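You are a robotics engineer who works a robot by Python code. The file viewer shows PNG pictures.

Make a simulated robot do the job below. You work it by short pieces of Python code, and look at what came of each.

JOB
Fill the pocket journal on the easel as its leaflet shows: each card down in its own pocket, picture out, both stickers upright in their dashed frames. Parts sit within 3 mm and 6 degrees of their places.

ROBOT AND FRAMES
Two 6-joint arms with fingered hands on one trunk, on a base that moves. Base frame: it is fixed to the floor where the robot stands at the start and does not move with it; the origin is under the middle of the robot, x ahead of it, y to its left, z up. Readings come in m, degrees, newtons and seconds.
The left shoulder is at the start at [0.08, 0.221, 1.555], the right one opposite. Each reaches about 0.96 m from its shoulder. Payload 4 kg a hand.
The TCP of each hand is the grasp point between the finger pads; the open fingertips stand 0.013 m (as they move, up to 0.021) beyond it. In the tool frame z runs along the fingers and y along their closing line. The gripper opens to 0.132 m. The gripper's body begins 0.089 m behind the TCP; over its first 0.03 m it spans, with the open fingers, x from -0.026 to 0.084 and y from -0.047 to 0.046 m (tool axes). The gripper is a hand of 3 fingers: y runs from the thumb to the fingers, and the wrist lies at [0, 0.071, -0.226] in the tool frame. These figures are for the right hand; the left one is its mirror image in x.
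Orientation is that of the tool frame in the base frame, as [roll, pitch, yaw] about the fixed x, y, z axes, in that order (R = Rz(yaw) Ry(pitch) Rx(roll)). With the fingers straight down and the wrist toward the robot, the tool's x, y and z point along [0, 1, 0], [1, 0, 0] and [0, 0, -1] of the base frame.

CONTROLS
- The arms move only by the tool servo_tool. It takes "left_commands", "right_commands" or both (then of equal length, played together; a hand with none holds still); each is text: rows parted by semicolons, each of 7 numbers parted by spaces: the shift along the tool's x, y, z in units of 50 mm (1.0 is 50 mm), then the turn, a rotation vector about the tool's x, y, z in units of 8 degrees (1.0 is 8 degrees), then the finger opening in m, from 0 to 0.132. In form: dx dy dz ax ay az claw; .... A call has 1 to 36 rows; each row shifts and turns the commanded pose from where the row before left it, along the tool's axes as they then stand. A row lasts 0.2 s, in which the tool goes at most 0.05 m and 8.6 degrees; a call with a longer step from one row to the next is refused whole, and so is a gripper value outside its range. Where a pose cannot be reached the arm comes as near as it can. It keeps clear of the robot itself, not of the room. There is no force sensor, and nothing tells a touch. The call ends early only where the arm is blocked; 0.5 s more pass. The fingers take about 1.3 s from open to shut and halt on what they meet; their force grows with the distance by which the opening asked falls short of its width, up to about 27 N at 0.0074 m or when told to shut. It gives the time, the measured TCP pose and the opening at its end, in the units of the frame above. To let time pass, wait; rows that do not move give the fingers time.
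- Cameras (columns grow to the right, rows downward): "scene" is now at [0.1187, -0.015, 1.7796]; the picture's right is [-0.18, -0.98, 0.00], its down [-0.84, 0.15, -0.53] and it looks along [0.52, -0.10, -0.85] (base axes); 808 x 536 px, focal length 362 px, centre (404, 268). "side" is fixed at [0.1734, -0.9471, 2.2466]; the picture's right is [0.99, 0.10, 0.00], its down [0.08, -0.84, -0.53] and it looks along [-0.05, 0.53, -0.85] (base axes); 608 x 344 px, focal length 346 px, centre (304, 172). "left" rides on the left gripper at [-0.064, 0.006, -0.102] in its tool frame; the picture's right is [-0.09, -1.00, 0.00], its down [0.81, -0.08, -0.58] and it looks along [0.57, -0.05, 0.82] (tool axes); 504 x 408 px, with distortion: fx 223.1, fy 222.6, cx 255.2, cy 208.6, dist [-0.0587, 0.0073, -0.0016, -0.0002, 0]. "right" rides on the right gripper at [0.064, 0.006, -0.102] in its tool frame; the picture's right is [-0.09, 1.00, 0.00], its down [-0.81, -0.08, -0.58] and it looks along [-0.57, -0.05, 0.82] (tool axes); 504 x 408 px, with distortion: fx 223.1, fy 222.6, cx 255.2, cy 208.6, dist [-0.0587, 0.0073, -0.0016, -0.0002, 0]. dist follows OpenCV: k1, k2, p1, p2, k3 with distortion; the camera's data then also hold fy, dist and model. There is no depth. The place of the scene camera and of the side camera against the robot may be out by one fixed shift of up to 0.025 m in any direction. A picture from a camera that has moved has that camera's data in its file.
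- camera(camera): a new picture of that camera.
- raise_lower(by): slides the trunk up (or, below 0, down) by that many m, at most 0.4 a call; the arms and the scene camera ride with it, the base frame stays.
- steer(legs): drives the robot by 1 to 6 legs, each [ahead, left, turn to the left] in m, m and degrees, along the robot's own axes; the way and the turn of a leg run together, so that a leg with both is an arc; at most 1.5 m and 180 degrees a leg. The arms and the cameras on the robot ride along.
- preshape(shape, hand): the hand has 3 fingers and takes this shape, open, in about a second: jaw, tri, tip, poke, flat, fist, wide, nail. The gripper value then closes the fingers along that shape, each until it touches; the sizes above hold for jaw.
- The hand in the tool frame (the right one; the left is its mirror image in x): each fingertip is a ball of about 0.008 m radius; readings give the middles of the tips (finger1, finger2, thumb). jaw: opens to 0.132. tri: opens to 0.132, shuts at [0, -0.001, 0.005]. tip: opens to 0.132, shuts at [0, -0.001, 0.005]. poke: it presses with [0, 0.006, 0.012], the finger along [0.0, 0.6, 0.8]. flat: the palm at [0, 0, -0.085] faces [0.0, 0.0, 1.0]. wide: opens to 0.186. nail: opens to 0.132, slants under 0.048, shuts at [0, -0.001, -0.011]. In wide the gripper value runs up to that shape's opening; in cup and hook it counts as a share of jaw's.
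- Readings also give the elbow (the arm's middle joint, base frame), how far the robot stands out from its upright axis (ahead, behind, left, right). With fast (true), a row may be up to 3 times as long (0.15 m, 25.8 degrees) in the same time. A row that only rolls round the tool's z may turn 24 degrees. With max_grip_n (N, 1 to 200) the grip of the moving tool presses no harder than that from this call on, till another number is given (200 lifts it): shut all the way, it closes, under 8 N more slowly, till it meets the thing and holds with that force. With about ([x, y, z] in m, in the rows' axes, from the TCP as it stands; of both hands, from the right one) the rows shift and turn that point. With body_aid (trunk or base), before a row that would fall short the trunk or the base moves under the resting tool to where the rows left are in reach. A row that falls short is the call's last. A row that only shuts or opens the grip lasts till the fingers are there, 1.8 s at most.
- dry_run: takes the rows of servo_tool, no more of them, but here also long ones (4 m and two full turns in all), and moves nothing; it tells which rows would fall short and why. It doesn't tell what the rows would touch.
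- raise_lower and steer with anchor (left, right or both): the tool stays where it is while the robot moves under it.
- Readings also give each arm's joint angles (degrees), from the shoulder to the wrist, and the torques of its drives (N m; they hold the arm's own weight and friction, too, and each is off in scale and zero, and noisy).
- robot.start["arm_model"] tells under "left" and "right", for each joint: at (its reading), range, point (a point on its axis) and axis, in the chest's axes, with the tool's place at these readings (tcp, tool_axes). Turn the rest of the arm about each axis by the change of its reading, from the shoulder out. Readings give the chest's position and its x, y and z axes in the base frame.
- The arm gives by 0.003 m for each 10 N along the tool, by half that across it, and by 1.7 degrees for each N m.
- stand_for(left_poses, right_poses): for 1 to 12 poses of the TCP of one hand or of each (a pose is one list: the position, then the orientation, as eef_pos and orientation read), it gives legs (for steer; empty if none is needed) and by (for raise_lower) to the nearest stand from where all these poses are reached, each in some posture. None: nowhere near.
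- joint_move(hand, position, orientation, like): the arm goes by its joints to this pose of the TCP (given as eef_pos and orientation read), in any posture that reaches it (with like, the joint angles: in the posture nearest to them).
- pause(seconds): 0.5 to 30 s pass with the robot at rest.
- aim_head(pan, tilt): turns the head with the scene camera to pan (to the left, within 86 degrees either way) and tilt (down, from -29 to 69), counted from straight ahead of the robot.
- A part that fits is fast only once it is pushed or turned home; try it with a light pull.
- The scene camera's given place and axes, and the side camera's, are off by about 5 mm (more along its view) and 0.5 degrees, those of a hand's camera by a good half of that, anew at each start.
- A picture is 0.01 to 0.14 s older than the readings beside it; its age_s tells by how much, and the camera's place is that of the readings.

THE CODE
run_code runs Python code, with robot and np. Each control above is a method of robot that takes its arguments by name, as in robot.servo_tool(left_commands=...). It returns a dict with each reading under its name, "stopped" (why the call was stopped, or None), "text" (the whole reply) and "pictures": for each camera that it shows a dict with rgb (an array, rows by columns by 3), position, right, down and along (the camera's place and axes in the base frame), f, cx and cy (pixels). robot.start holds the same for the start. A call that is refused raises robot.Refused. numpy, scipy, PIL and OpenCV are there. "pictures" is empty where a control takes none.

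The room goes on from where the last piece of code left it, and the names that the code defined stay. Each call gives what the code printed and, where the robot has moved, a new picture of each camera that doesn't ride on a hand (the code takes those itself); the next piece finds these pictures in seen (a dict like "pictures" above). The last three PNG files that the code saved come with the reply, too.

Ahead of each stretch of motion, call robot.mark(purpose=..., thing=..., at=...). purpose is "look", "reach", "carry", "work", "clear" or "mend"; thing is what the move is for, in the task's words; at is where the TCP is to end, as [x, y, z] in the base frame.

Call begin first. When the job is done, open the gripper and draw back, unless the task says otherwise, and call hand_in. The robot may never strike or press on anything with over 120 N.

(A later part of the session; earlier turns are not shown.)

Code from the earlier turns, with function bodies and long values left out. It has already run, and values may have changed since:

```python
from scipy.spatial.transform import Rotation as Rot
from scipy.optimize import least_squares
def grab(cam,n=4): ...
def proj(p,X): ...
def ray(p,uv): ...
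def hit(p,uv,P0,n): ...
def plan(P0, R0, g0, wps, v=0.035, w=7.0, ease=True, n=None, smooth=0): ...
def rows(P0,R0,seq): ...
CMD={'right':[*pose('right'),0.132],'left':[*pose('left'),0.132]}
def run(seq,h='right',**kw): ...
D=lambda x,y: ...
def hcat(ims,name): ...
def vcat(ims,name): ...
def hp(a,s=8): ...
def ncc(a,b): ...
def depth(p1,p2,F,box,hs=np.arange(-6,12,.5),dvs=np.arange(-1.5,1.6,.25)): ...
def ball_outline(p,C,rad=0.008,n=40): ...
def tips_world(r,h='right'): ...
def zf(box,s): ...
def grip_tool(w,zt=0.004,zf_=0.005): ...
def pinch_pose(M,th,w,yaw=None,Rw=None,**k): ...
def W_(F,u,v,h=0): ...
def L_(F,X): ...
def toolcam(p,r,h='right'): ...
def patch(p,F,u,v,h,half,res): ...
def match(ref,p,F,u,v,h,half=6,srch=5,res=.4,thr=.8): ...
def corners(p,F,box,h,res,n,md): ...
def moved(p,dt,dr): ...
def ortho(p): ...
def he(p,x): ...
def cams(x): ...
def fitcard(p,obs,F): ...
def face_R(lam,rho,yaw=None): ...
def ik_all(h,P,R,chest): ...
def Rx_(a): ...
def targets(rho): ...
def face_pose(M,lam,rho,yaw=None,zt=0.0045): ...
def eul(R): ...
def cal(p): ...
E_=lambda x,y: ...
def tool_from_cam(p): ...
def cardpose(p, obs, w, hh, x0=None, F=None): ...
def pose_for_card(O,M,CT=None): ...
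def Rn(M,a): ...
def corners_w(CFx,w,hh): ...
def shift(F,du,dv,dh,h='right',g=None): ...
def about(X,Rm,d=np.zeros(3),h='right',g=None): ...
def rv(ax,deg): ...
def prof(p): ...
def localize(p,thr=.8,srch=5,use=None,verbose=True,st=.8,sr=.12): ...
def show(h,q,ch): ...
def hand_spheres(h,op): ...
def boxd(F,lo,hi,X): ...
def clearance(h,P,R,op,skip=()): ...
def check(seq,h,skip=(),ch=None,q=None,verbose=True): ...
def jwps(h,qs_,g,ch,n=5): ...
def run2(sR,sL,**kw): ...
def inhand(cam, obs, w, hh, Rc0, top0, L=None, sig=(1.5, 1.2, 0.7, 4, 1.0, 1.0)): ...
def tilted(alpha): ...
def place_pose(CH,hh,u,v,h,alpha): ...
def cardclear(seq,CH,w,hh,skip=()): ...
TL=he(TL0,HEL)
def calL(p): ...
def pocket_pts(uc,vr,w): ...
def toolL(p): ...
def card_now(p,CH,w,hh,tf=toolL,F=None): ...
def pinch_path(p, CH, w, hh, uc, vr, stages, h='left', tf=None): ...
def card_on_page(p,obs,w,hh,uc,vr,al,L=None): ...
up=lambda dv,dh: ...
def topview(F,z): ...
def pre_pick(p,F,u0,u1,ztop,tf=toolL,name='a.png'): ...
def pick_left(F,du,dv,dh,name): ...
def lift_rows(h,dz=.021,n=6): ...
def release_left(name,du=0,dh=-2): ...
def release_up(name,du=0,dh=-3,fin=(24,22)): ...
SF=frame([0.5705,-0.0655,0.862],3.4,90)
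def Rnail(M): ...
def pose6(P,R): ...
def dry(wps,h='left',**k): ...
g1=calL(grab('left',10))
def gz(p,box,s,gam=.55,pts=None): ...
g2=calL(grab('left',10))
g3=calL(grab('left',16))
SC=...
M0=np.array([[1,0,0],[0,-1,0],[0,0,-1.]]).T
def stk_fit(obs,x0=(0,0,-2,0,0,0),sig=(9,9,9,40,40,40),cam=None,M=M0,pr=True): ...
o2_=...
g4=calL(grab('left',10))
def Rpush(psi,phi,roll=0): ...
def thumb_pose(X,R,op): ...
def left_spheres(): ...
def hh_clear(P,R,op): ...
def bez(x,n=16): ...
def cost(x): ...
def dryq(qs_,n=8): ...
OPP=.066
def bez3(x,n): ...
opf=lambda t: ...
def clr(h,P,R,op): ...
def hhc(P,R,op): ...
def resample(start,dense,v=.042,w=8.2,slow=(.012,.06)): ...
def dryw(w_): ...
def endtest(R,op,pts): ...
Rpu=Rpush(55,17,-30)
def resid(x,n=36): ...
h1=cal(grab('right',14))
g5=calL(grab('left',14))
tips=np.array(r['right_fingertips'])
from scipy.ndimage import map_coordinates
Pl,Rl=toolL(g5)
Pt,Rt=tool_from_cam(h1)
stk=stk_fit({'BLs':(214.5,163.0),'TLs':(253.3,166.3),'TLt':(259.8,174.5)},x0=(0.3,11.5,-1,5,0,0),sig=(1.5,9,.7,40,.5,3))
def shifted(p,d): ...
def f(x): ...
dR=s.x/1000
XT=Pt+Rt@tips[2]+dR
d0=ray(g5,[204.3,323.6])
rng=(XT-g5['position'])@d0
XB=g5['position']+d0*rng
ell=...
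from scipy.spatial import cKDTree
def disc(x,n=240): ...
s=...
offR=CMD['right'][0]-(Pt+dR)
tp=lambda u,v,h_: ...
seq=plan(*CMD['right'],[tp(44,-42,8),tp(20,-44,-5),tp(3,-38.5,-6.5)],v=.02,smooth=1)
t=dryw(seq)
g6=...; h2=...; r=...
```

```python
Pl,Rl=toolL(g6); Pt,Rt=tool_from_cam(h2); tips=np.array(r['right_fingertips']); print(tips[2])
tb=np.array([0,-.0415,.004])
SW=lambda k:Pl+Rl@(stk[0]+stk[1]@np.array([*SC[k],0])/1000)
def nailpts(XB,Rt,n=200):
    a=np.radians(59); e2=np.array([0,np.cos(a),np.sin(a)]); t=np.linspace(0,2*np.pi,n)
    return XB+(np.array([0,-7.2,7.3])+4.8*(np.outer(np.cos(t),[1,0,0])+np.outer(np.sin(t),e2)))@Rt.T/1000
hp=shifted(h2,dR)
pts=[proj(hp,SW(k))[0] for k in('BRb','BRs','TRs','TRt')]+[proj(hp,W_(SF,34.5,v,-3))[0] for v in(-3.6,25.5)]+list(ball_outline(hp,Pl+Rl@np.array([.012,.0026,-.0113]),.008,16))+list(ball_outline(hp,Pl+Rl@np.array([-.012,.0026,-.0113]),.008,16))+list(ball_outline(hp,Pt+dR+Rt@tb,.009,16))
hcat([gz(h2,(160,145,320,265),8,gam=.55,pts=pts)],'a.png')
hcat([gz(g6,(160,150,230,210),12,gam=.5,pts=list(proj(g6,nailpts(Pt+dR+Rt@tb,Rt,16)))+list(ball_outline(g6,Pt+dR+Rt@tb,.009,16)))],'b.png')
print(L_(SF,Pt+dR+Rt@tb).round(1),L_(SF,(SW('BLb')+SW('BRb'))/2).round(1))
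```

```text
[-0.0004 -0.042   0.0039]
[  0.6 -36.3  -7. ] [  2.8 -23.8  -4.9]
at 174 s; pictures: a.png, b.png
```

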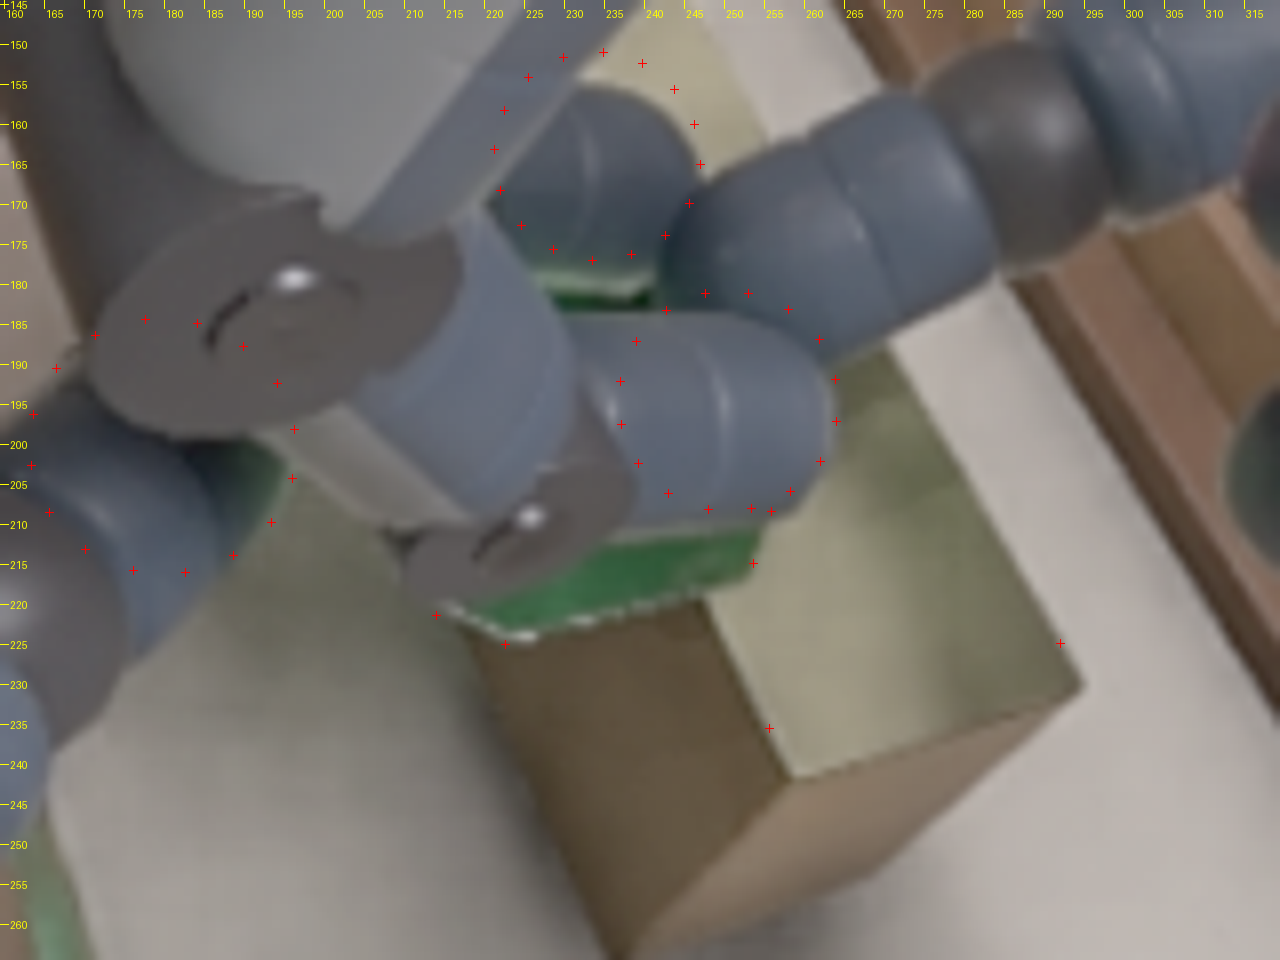

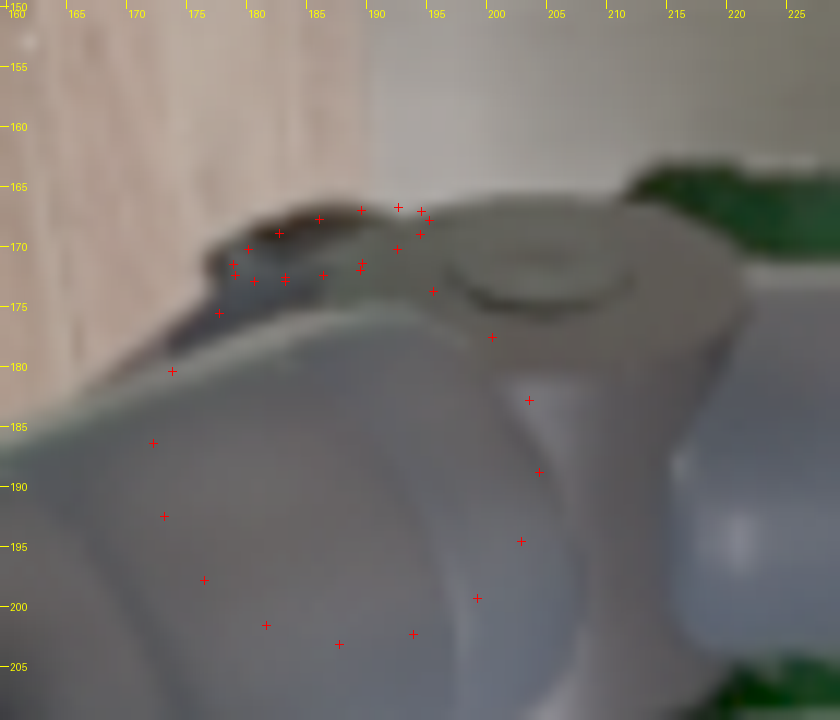

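```python
sR=[shift(SF,.7,2.4,.8),shift(SF,1.2,4.8,1.5)]+[shift(SF,1.2,4.8+10.7*t,1.5) for t in np.linspace(.2,1,5)]
sL=[shift(SF,0,0,0,'left'),shift(SF,0,.5,0,'left')]+[shift(SF,0,.5+10.7*t,0,'left') for t in np.linspace(.2,1,5)]
t=robot.dry_run(right_commands=rows(*CMD['right'][:2],sR),left_commands=rows(*CMD['left'][:2],sL))['text']; print(t[:200])
if t.startswith('every'):
    robot.mark(purpose='mend',thing='green tree sticker',at=sR[-1][0].tolist())
    r=run2(sR,sL)
    h3=cal(grab('right',10)); h3['read']=r; g7=calL(grab('left',10)); g7['read']=r
    hcat([gz(h3,(150,145,310,265),8,gam=.55)],'a.png')
    hcat([gz(g7,(150,140,300,260),8,gam=.5)],'b.png')
```

```text
every row is in reach
left fingertips at the last pose, as now bent (base frame): [[0.579, -0.053, 0.868], [0.581, -0.077, 0.868], [0.589, -0.064, 0.87]]
right fingertips at the last pose, as now bent
t 175.4 stopped None right P [ 0.5804 -0.0831  0.8788] err mm [ 0.3 -3.3 -0.2] rot err [ 0.06  0.07 -0.2 ] grip 0.0652 q [7.0, -19.4, 0.0, 97.1, 55.1, -96.7, -31.3] chest [0.2081, -0.0406, 1.4535]
t 175.4 stopped None left P [ 0.5826 -0.0652  0.8569] err mm [-0.7 -1.9 -0.7] rot err [-0.11  0.09  0.3 ] grip 0.0002 q [-48.0, -7.0, 0.0, 104.3, -31.7, -72.5, -125.5] chest [0.2081, -0.0406, 1.4535]
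at 175 s; pictures: scene, side, a.png, b.png
```

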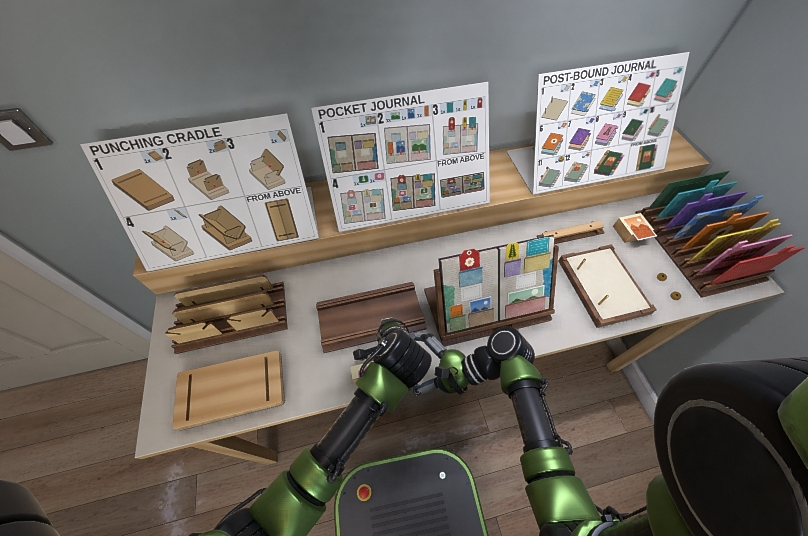

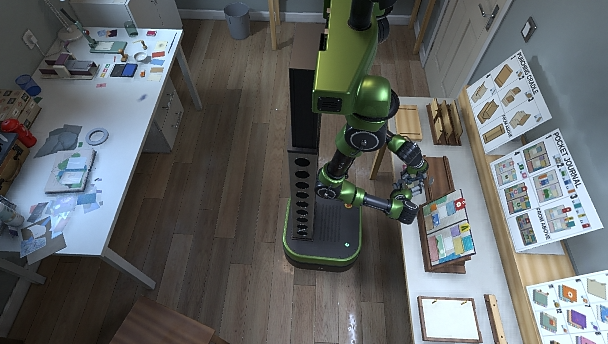

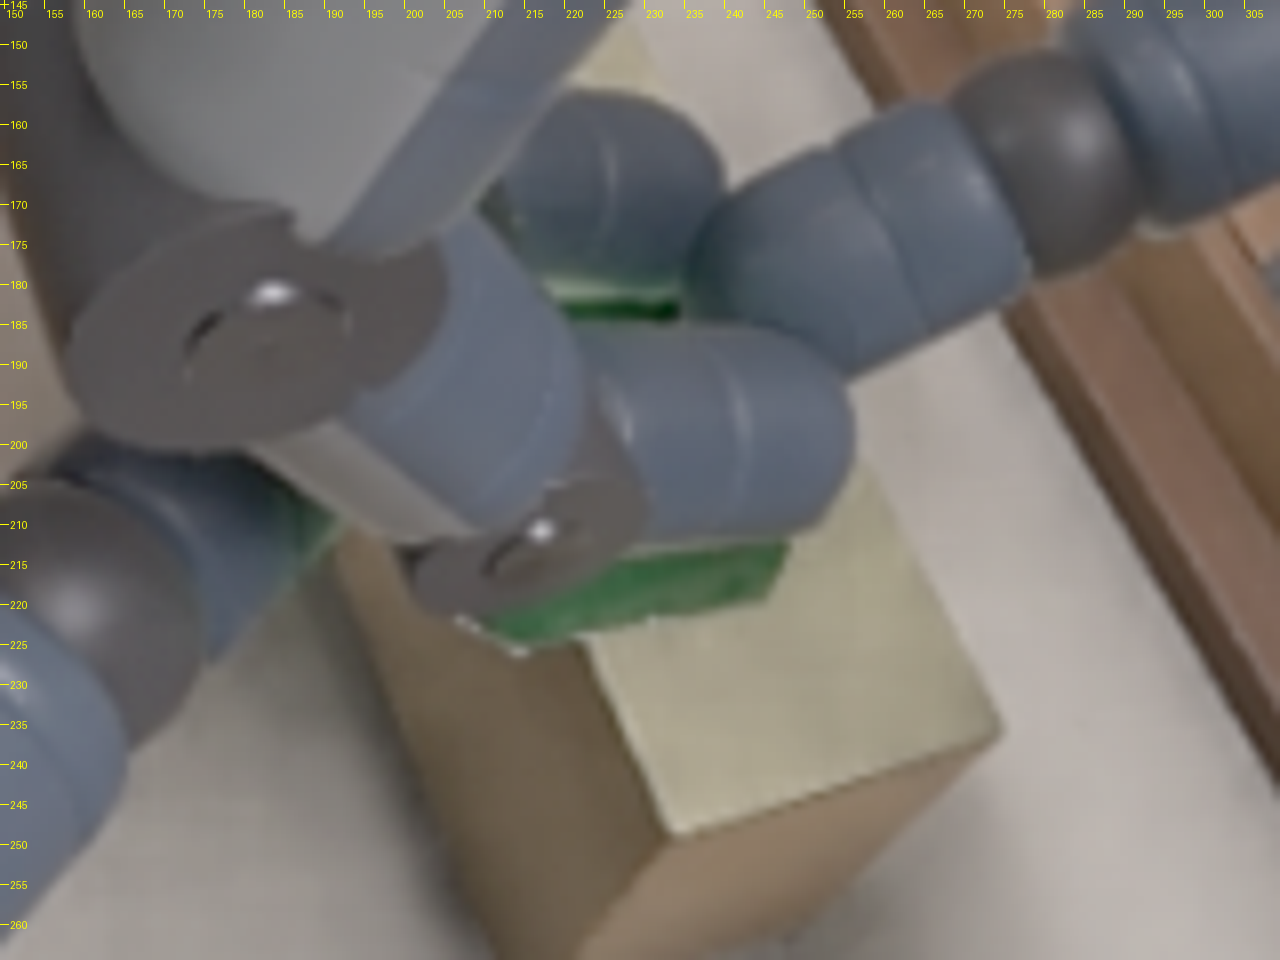

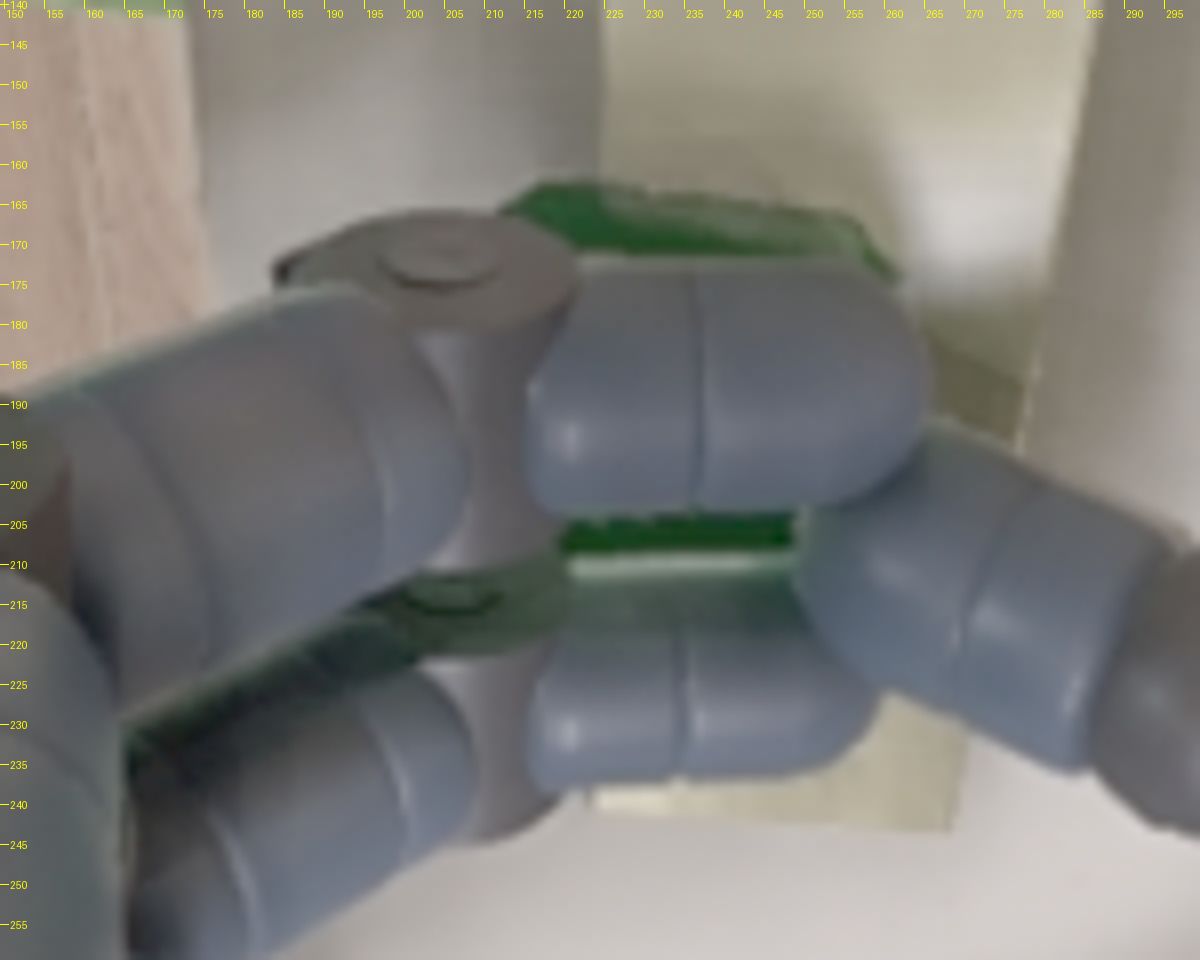

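```python
PL0,RL0,_=CMD['left']; Z1=PL0[2]
Rx=lambda a:Rot.from_euler('x',a,degrees=True).as_matrix()
Rg4=RL0@Rx(4); Ph=PL0+SF[1]@np.array([0,-11.2,6])/1000
sL=[(PL0+[0,0,.002],RL0,0.),(PL0+[0,0,.005],RL0,0.),(PL0+[0,0,.006],RL0,0.),(PL0+[0,0,.006],RL0,0.)]+plan(PL0+[0,0,.006],RL0,0.,[(Ph,Rg4,.026)],n=4)
sR=plan(*CMD['right'],[tp(5,-36,-6),tp(22,-44,-5),tp(52,-42,2)],n=8,smooth=1)
t=robot.dry_run(right_commands=rows(*CMD['right'][:2],sR),left_commands=rows(*CMD['left'][:2],sL))['text']; print(t[:200])
keep=list(CMD['left']); hs=[]
for a_,b_ in zip(sL,sR): CMD['left']=list(a_); hs.append(float(hh_clear(b_[0]-offR,b_[1],b_[2])[0]))
CMD['left']=keep; print(hs,min(clearance('right',x[0]-offR,x[1],x[2])[:2] for x in sR))
if t.startswith('every'):
    robot.mark(purpose='mend',thing='green tree sticker',at=Ph.tolist())
    r=run2(sR,sL); print(r['left_fingertips'])
    h4=cal(grab('right',10)); h4['read']=r; g8=calL(grab('left',10)); g8['read']=r
    hcat([gz(h4,(120,100,280,220),8,gam=.55)],'a.png')
    hcat([gz(g8,(180,140,340,260),8,gam=.7)],'b.png')
```

```text
every row is in reach
left fingertips at the last pose, as now bent (base frame): [[0.567, -0.053, 0.874], [0.569, -0.077, 0.874], [0.578, -0.065, 0.876]]
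right fingertips at the last pose, as now ben
[8.7, 14.5, 18.7, 21.8, 23.0, 24.4, 26.9, 29.1] (13.9, 'block')
t 177.5 stopped None right P [ 0.5652 -0.1314  0.8856] err mm [ 1.2 -2.8 -0.4] rot err [ 0.12 -0.02 -0.16] grip 0.0652 q [19.5, -20.4, 0.0, 99.1, 51.1, -107.1, -38.0] chest [0.2079, -0.0405, 1.4535]
t 177.5 stopped None left P [ 0.5716 -0.0644  0.8628] err mm [-0.5 -0.4 -0.8] rot err [0.1  0.01 0.2 ] grip 0.026 q [-51.8, -9.5, 0.0, 106.7, -36.9, -72.4, -121.2] chest [0.2079, -0.0405, 1.4535]
[[-0.0122, 0.0215, -0.0117], [0.012, 0.0213, -0.0103], [-0.0003, -0.0221, -0.0116]]
at 177 s; pictures: scene, side, a.png, b.png
```

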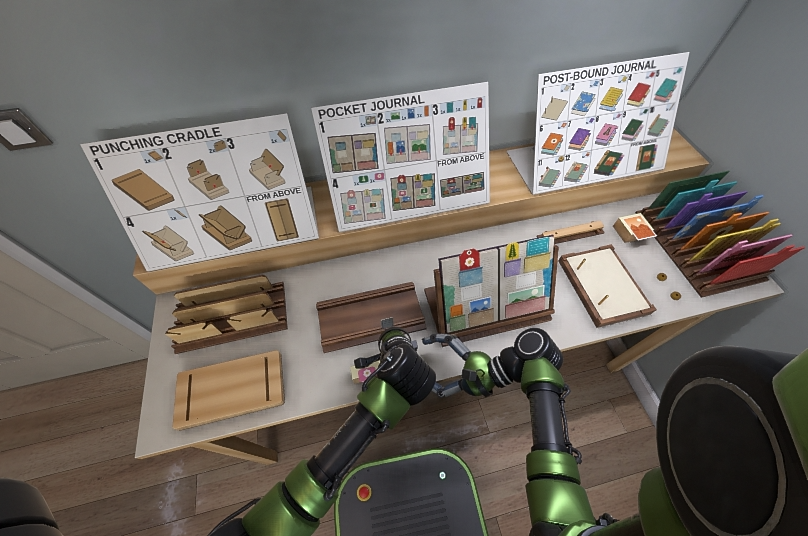

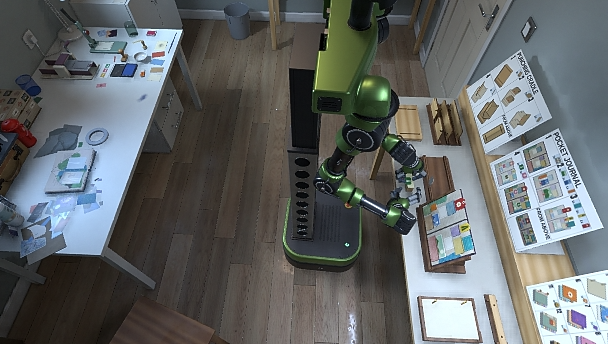

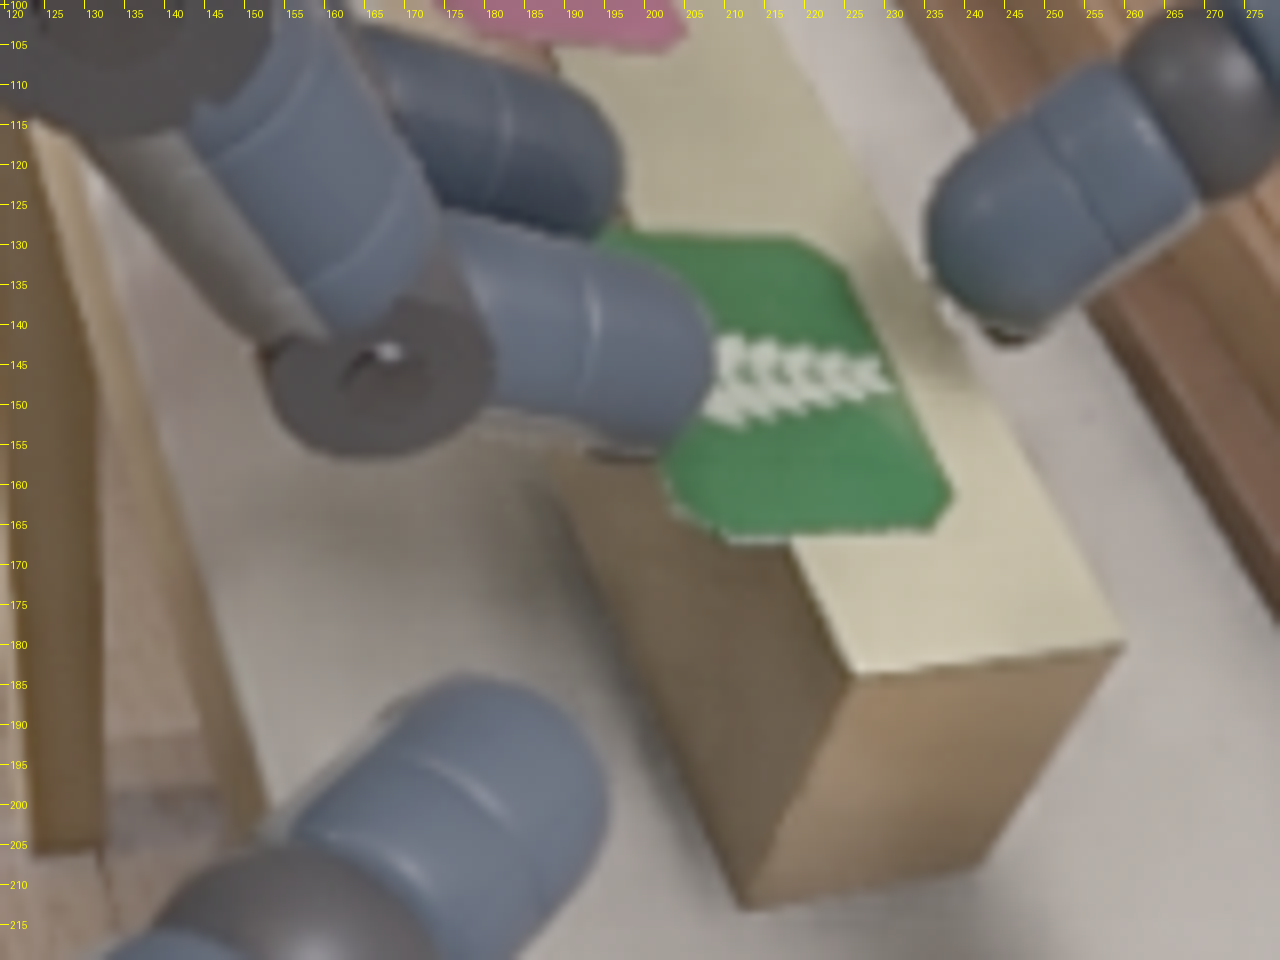

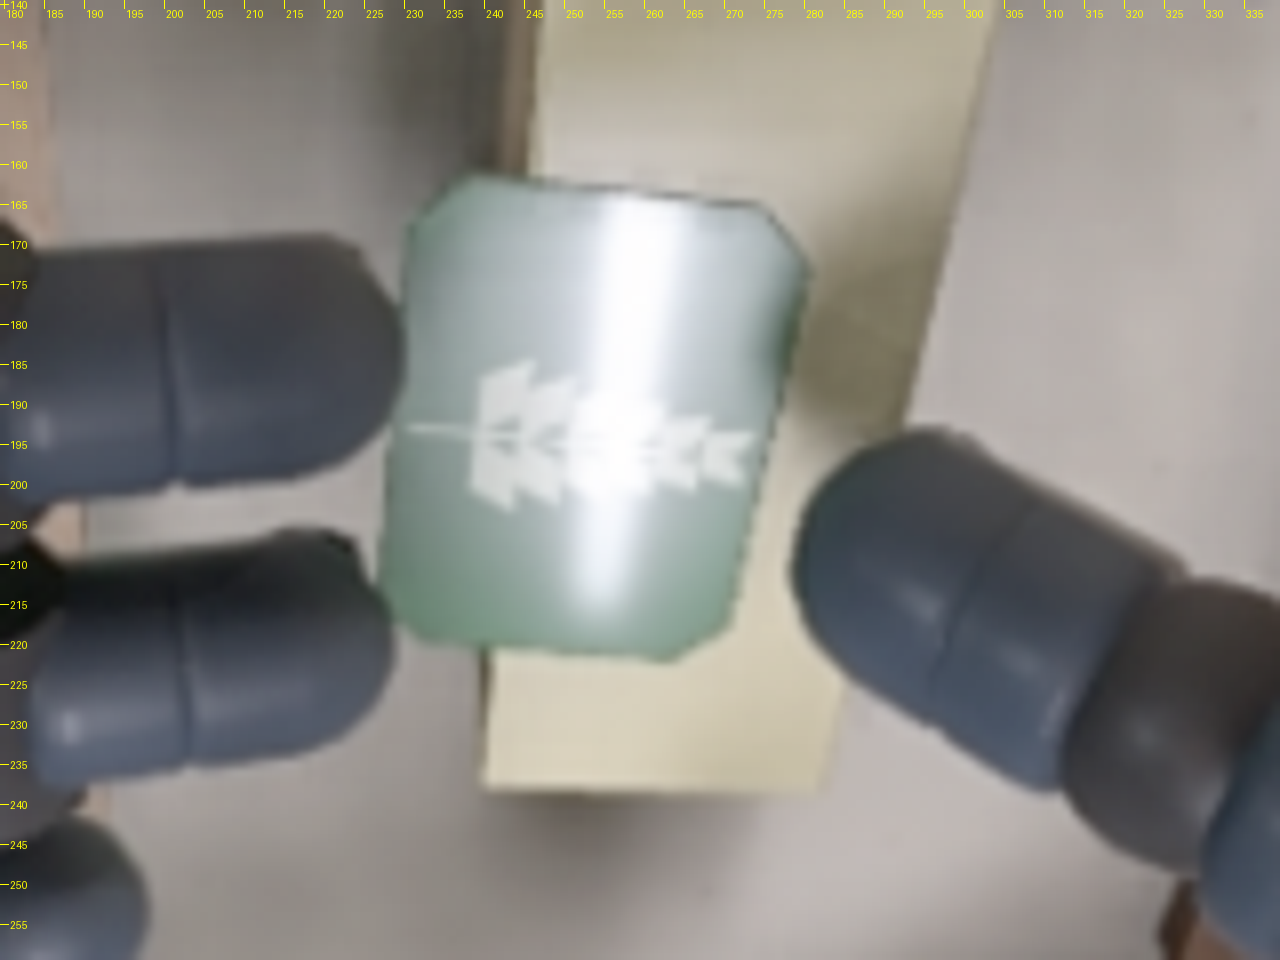

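```python
def edge_fit(p,o,Rc,cam=None,skip=None,srch=2.5,sig=(9,9,9,40,40,40),it=3,show=None,chan=None,pr=True):
    # refine the sticker's pose from colour edges along its eight sides
    cam=cam or TL; im=p['rgb'].astype(float); keys=list(SC); C=np.array([SC[k] for k in keys],float); L=[];Nn=[]
    for i in range(8):
        a,b=C[i],C[(i+1)%8]; n=max(2,int(np.linalg.norm(b-a)/1.5)); d=(b-a)/np.linalg.norm(b-a)
        for t in np.linspace(.2 if n<5 else .06,.8 if n<5 else .94,n): L.append(a+(b-a)*t); Nn.append([d[1],-d[0]])
    L=np.c_[np.array(L),np.zeros(len(L))]; Nn=np.c_[np.array(Nn),np.zeros(len(L))]
    y=np.zeros(6); o0,R0_=o,Rc
    mk=lambda y:(o0+y[:3]/1000,Rot.from_rotvec(np.radians(y[3:])).as_matrix()@R0_)
    for k in range(it):
        o,Rc=mk(y); uv=proj(cam,o+L@Rc.T/1000); n=proj(cam,o+(L+Nn)@Rc.T/1000)-uv
        tv=proj(cam,o+(L+np.c_[-Nn[:,1],Nn[:,0],Nn[:,2]])@Rc.T/1000)-uv; n2=np.c_[tv[:,1],-tv[:,0]]; n2*=np.sign((n2*n).sum(1))[:,None]; n=n2/np.linalg.norm(n2,axis=1)[:,None]
        ts=np.arange(-srch-1,srch+1.01,.1); S_=uv[:,None]+ts[None,:,None]*n[:,None]
        v=np.stack([map_coordinates(im[...,c],[S_[...,1],S_[...,0]],order=1) for c in range(3)],-1)
        g=np.linalg.norm(v[:,20:]-v[:,:-20],axis=2); tc=ts[10:-10]; gm=g.max(1); wgt=np.clip(g-.7*gm[:,None],0,None); tb_=(wgt*tc).sum(1)/wgt.sum(1)
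        ok=(gm>14)&(np.abs(tb_)<srch-.3)
        if skip is not None: ok&=~np.array([skip(l) for l in L])
        E=uv+tb_[:,None]*n
        def f(y):
            o,Rc=mk(y); return np.r_[((proj(cam,o+L[ok]@Rc.T/1000)-E[ok])*n[ok]).sum(1)/.5,y/np.array(sig)]
        s=least_squares(f,y,loss='soft_l1'); y=s.x
    o,Rc=mk(y); sd=np.sqrt(np.diag(np.linalg.inv(s.jac.T@s.jac)))
    if pr: print('n',ok.sum(),'centre',(o*1000).round(2),'rot',np.degrees(Rot.from_matrix(Rc@M0.T).as_rotvec()).round(1),'sd',sd.round(2),'rms px',(np.sqrt(np.mean(s.fun[:-6]**2))*.5).round(2))
    return (o,Rc),E[ok]
def spts(st,cam=None): return list(proj(cam or TL,st[0]+np.array([[*v,0] for v in SC.values()])@st[1].T/1000))
a2,_=edge_fit(g2,*stk_fit(o2_,pr=False),sig=(9,9,9,.3,.3,9))
st8=stk_fit({'BLb':(230.4,168.0),'BLs':(237.8,161.2),'TLs':(274.6,164.8),'TLt':(281.0,172.3),'BRs':(232,219.6),'TRs':(263.8,222.2),'TRt':(270.8,218)},x0=(0,0,4,-4,0,0),sig=(9,9,9,.3,.3,9))
st8,E=edge_fit(g8,*st8,sig=(9,9,9,.3,.3,9),skip=lambda l:l[1]<-10.5 and (abs(l[0]+8)<5 or l[0]>12))
hcat([gz(g8,(210,150,300,235),10,gam=.7,pts=list(E))],'a.png')
Pl,Rl=toolL(g8); print(L_(SF,Pl+Rl@st8[0]).round(1),L_(SF,Pl).round(1),np.degrees(Rot.from_matrix(Rl@st8[1]@SF[1].T).as_rotvec()).round(1))
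for uv in[(246.3,145),(239.8,238),(302.2,145),(282.5,238)]:
    print(uv,(hit(TL,uv,st8[0]-st8[1][:,2]*.0004,st8[1][:,2])*1000).round(1))
```

```text
n 78 centre [ 0.85  0.59 -2.61] rot [ 0.5 -0.8 -1.9] sd [0.27 0.08 0.42 0.29 0.35 0.42] rms px 0.78
pose [ 1.57  1.19  3.65 -3.96 -0.02  2.33] sd [0.3 0.1 0.5 0.3 0.3 0.2] res [-0.1 -0.7 -0.1  0.4  0.6  0.5 -0.5 -0.3  0.2  0.4  0.2 -0.2 -0.3 -0.1]
n 68 centre [1.88 1.51 3.71] rot [-3.9  0.2  1.3] sd [0.28 0.1  0.46 0.31 0.32 0.6 ] rms px 0.82
[ 1.   2.3 -3.1] [-0.9  3.5  0.7] [ 0.1 -0.2 -1.1]
(246.3, 145) [-28.1   6.7   3.8]
(239.8, 238) [36.8  6.6  3.7]
(302.2, 145) [-30.2 -22.6   5.8]
(282.5, 238) [ 35.9 -22.9   5.7]
at 177 s; pictures: a.png
```

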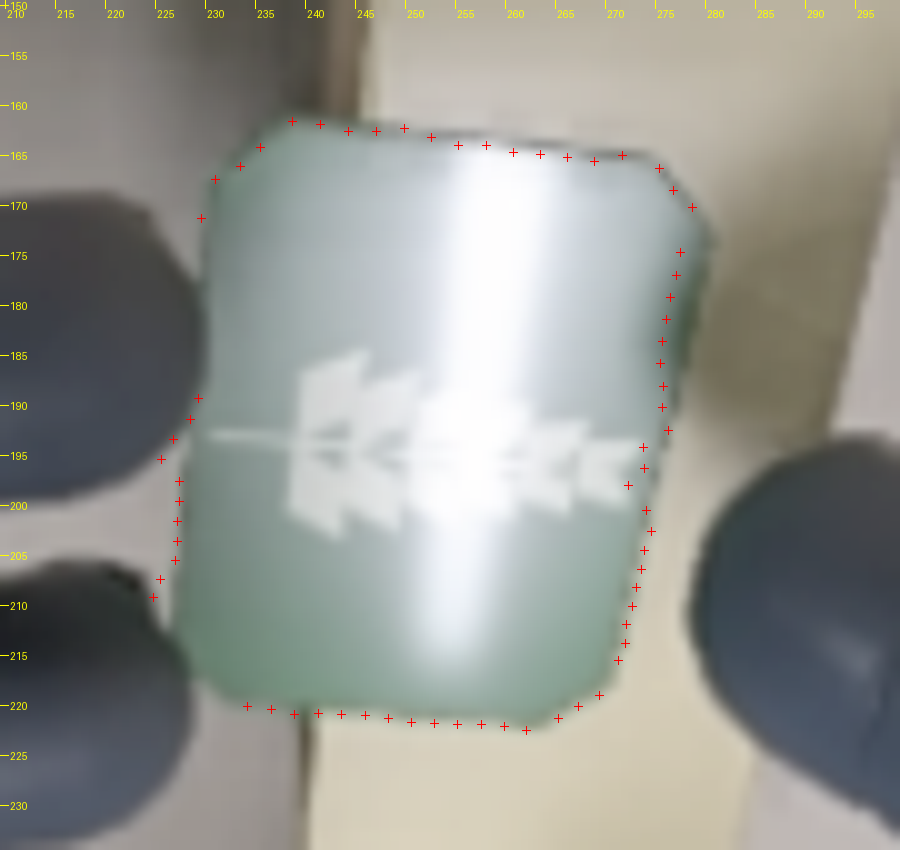

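```python
Rz=lambda a:Rot.from_euler('z',a,degrees=True).as_matrix()
P0,R0,_=CMD['left']
R1=Rot.from_euler('z',-2.2,degrees=True).as_matrix()@R0
P1=P0+SF[1]@np.array([1.2,0,-6.4])/1000; P2=P1+SF[1]@np.array([0,.9,0])/1000
seq=plan(P0,R0,.026,[(P1,R1,.026)],n=3)+[(P1,R1,.026),((P1+P2)/2,R1,.0215),(P2,R1,.0172),(P2,R1,.0172)]
robot.mark(purpose='reach',thing='green tree sticker',at=P2.tolist())
r=run(seq,'left'); print(r['left_fingertips'])
h5=cal(grab('right',10)); h5['read']=r; g9=calL(grab('left',10)); g9['read']=r
hcat([gz(h5,(160,115,270,195),11,gam=.55)],'a.png')
hcat([gz(g9,(195,150,325,250),10,gam=.7)],'b.png')
```

```text
t 180.6 stopped None left P [ 0.5712 -0.0668  0.8576] err mm [-1.9 -1.7  0.4] rot err [ 0.1 -0.1  0.2] grip 0.0166 q [-51.7, -9.6, 0.0, 105.8, -36.2, -70.3, -122.5] chest [0.2074, -0.0404, 1.4536]
[[-0.0118, 0.0175, -0.0098], [0.0122, 0.0173, -0.01], [0.0001, -0.0166, -0.012]]
at 181 s; pictures: scene, side, a.png, b.png
```

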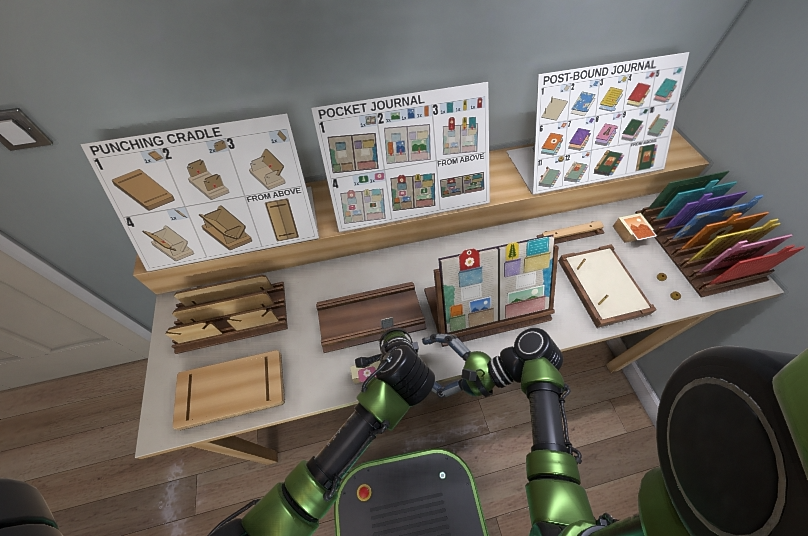

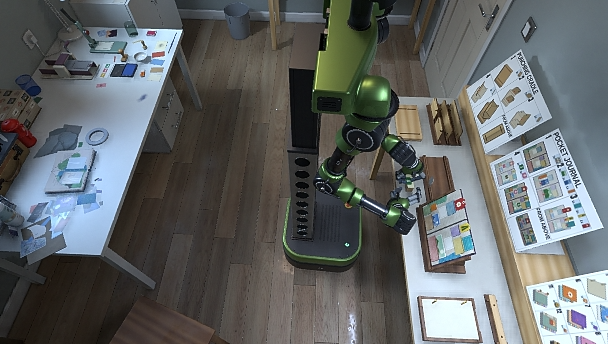

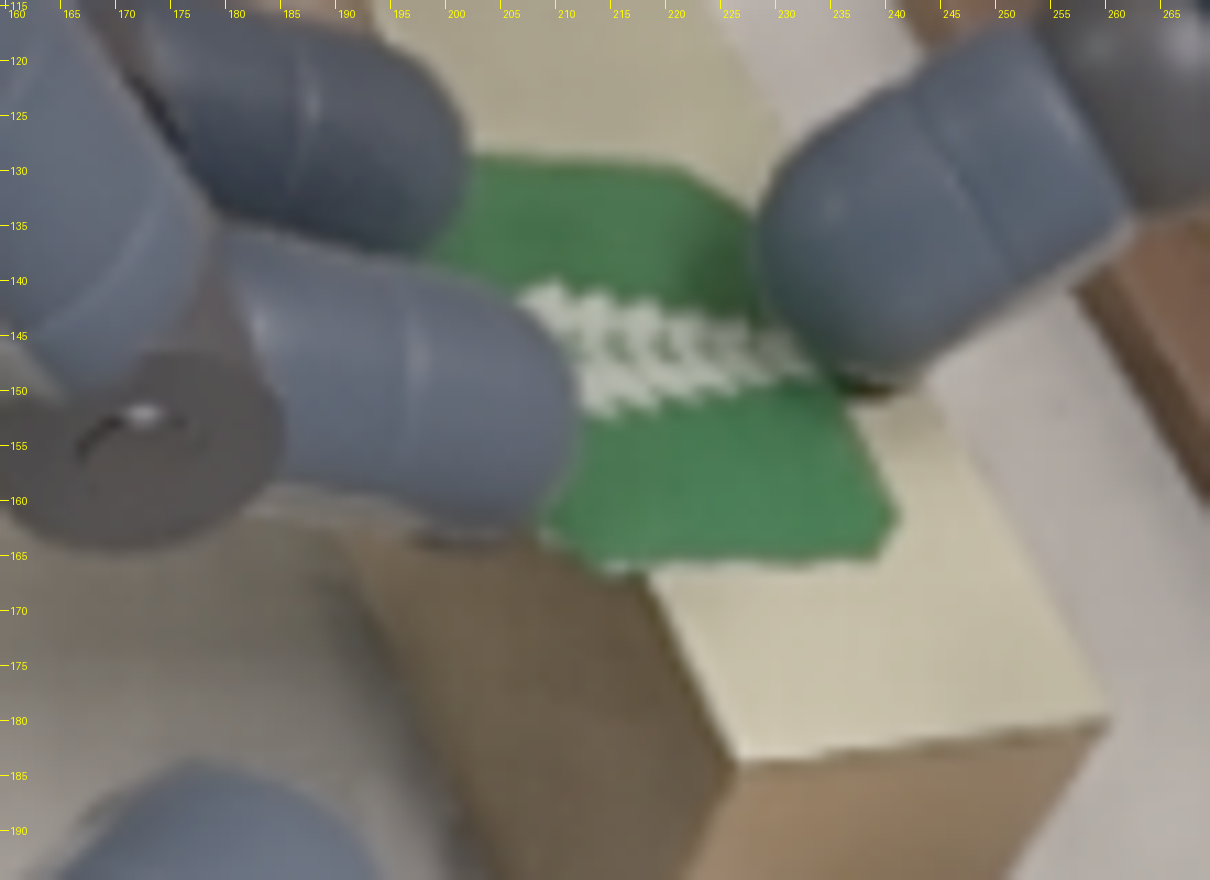

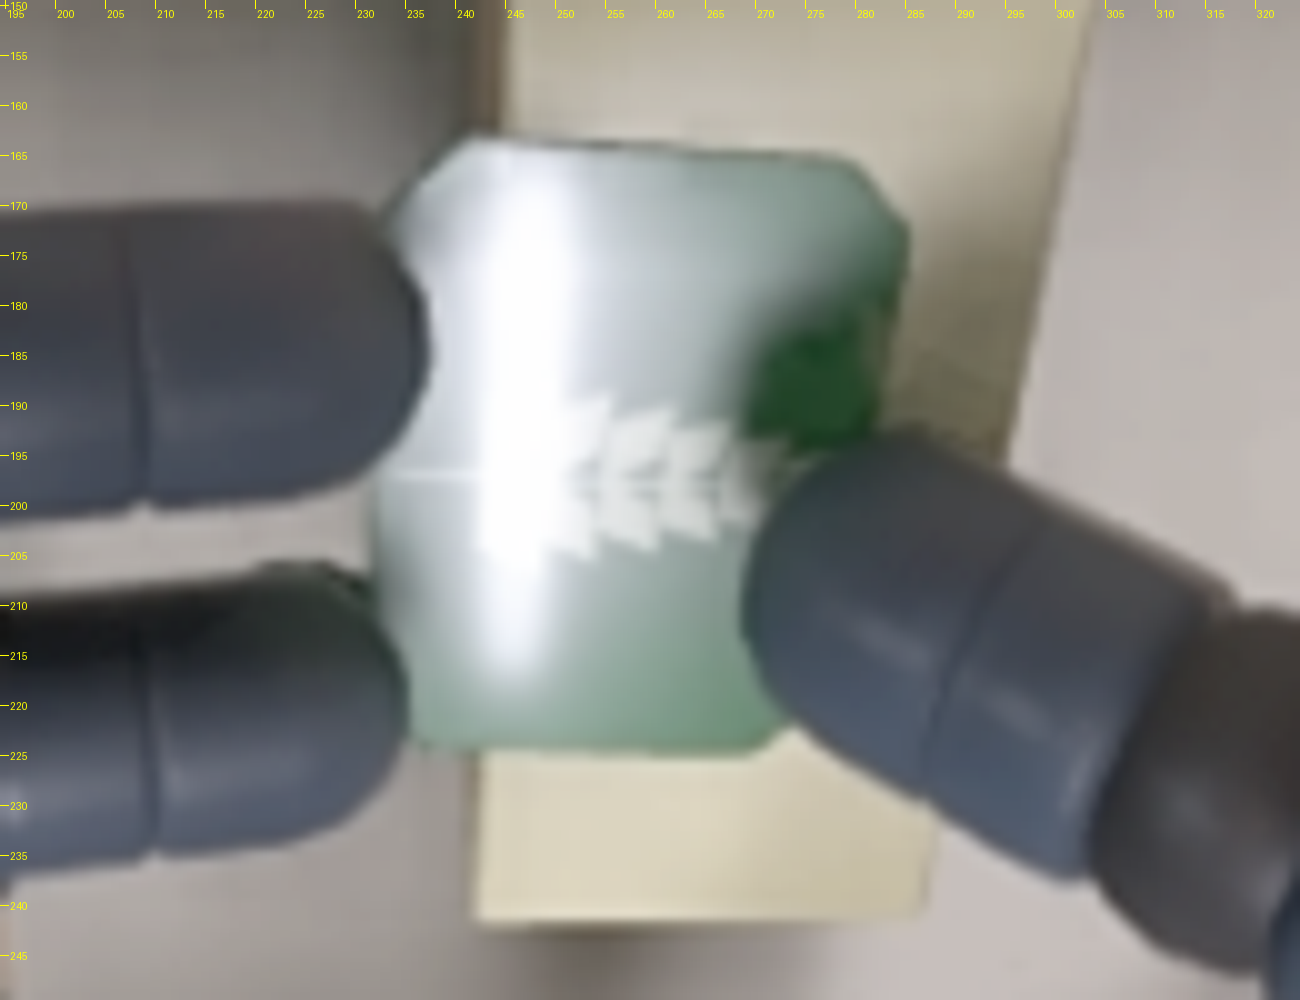

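```python
st9=stk_fit({'BLs':(241.3,163.0),'TLs':(279.3,165.3),'TLt':(285.5,172.6),'TRs':(269.3,225.2),'BLb':(234.5,169.2)},x0=(0,0,-2,-4,0,0),sig=(9,9,9,9,.4,9))
for nm,p,uv,h_ in[('g1',g1,(266.5,172),-1.9),('g2',g2,(262.3,195),-1.9),('g8',g8,(256.8,190),-3),('g9',g9,(246.5,195),-3)]:
    d=ray(p,uv); print(nm,np.degrees(np.arctan2(d@SF[1][:,1],-d[2])).round(2),np.degrees(np.arctan2(d@SF[1][:,0],-d[2])).round(2))
for uv in[(245.4,160),(242,241.7),(302.5,155),(287.3,241)]:
    print(uv,(hit(TL,uv,np.array([0,0,-.0012]),Rx(-4)@np.array([0,0,1.]))*1000).round(1))
hcat([gz(h5,(188,150,222,175),18,gam=.55),gz(h5,(224,138,254,163),18,gam=.55)],'a.png')
hcat([gz(g9,(212,195,242,225),18,gam=.45),gz(g9,(268,180,300,210),18,gam=.45)],'b.png')
```

```text
pose [ 0.37 -1.43 -0.22 -4.23  0.59  0.8 ] sd [0.4 0.1 0.7 1.3 0.4 0.4] res [-0.   0.1  0.7  0.5  0.   0.   0.1 -0.7 -0.7 -0.1]
g1 5.46 25.22
g2 5.34 31.15
g8 7.51 29.94
g9 3.38 31.39
(245.4, 160) [-22.1   6.5  -1.7]
(242, 241.7) [35.2  5.  -1.5]
(302.5, 155) [-26.7 -22.6   0.4]
(287.3, 241) [ 33.7 -25.3   0.6]
at 181 s; pictures: a.png, b.png
```

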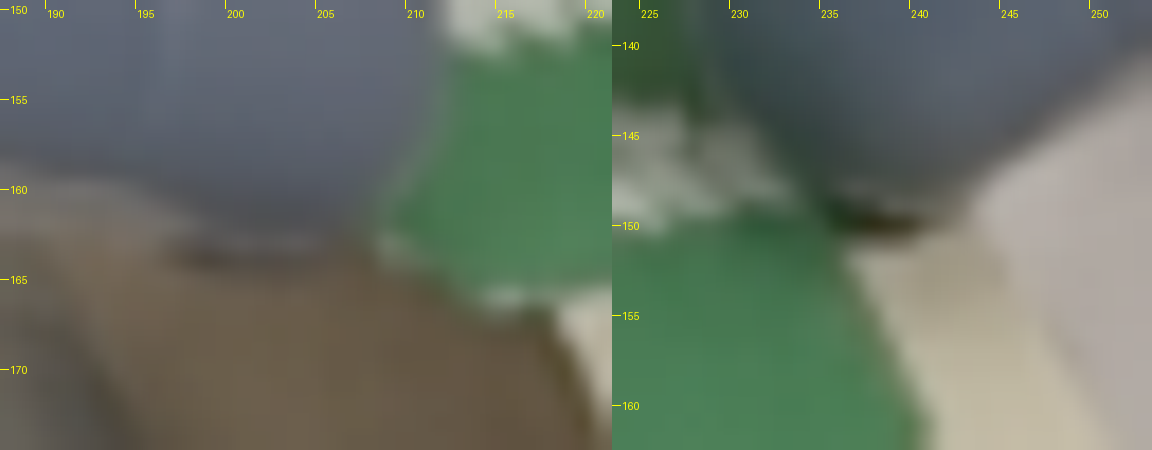

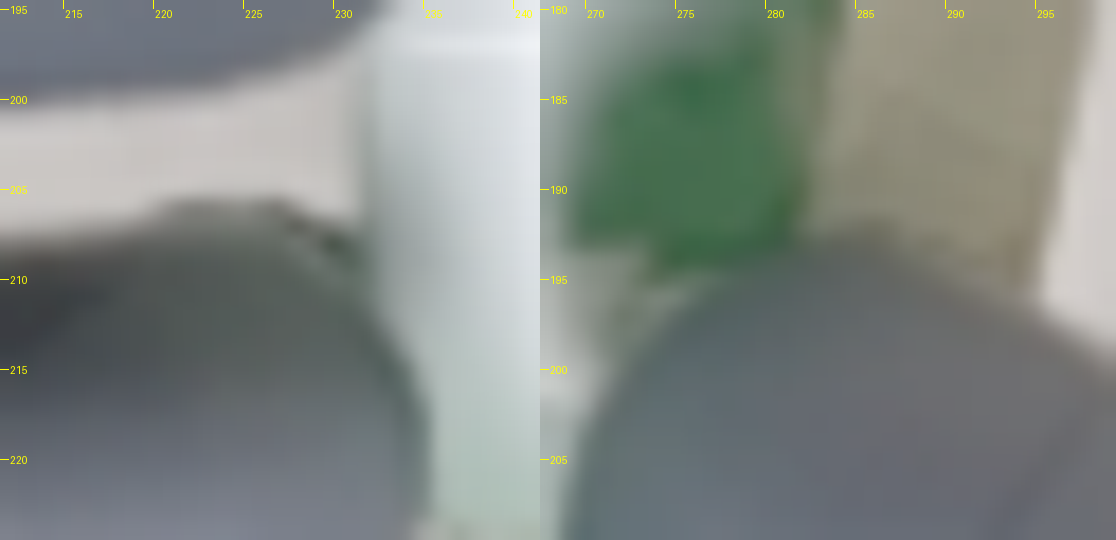

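```python
from scipy.ndimage import gaussian_filter
def feat(p):
    a=p['rgb'].astype(float); s_=a.sum(2)+30; return np.stack([gaussian_filter(a[...,0]/s_,.7),gaussian_filter(a[...,1]/s_,.7),gaussian_filter(a[...,2]/s_,.7)],-1)*300
# reference: g2, plane h=-2.3 in SF
uu,vv=np.meshgrid(np.arange(-84,-44,.4),np.arange(-12,28,.4)); G1=np.c_[uu.ravel(),vv.ravel()]
G1=G1[(G1[:,1]>-3)&(G1[:,1]<16)|((G1[:,0]<-58)&(G1[:,1]<16))]
uu,vv=np.meshgrid(np.arange(30,38,.3),np.arange(-1,22,.4)); G2=np.c_[uu.ravel(),vv.ravel()]
def reg(p,ref=g2,h_=-2.3,G=(G1,G2)):
    X=np.vstack([SF[0]+np.c_[g,np.full(len(g),h_-.3*i)]@SF[1].T/1000 for i,g in enumerate(G)]); n1=len(G[0])
    smp=lambda F_,uv:np.stack([map_coordinates(F_[...,c],[uv[:,1],uv[:,0]],order=1) for c in range(3)],1)
    A=smp(feat(ref),proj(ref,X)); F_=feat(p); c=np.array(p['position'])
    def nrm(B): return np.vstack([B[:n1]-B[:n1].mean(0),(B[n1:]-B[n1:].mean(0))*2])
    A=nrm(A)
    def f(y):
        Xs=c+(X-c-SF[1]@y[:3]/1000)@Rot.from_rotvec(SF[1]@np.radians(y[3:])).as_matrix()
        return np.r_[(nrm(smp(F_,proj(p,Xs)))-A).ravel()/25,y[3:]/.12]
    y=np.zeros(6)+1e-3
    best=min((least_squares(f,y+[a,b,0,0,0,0],diff_step=None,x_scale=[1,1,1,.3,.3,.3],loss='soft_l1',f_scale=.15) for a in(-1,1) for b in(-1,1)),key=lambda s:s.cost)
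    Pl,Rl=toolL(p); Rd=Rot.from_rotvec(SF[1]@np.radians(best.x[3:])).as_matrix()
    return c+Rd@(Pl-c)+SF[1]@best.x[:3]/1000,Rd@Rl,best
for nm,p in[('g2',g2),('g3',g3),('g4',g4),('g7',g7),('g8',g8),('g9',g9),('g1',g1)]:
    P,R,b=reg(p); print(nm,L_(SF,P).round(2),b.x.round(2),round(b.cost,1),'finger tip h',L_(SF,P+R@[0,.0135,0])[2].round(2),'thumb',L_(SF,P+R@[0,-.0135,0])[2].round(2))
```

```text
g2 [ 0.13 -0.66 -5.03] [-0. -0. -0.  0. -0. -0.] 0.0 finger tip h -5.03 thumb -5.03
g3 [ 0.41 -0.83 -5.85] [-0.92  0.7  -0.82  0.   -0.    0.  ] 2.1 finger tip h -5.83 thumb -5.87
g4 [ 0.42  0.6  -6.07] [-0.49 -0.2  -1.31  0.    0.23 -0.76] 34.7 finger tip h -6.05 thumb -6.09
g7 [ 0.08 13.39 -6.05] [-0.81  0.77 -0.17 -0.04 -0.01  0.  ] 431.4 finger tip h -6.0 thumb -6.1
g8 [-0.68  2.74  1.84] [-2.    4.86  0.26 -3.02 -1.19  0.06] 109.9 finger tip h 1.59 thumb 2.09
g9 [ 1.17  2.17 -3.5 ] [-0.17 -0.69  0.6  -0.04 -0.11  0.04] 112.9 finger tip h -4.47 thumb -2.53
g1 [ 2.33  1.28 22.7 ] [ 1.38  0.72 -0.32  0.    0.54 -0.36] 110.5 finger tip h 22.73 thumb 22.68
at 181 s; pictures: none, as the robot has not moved
```

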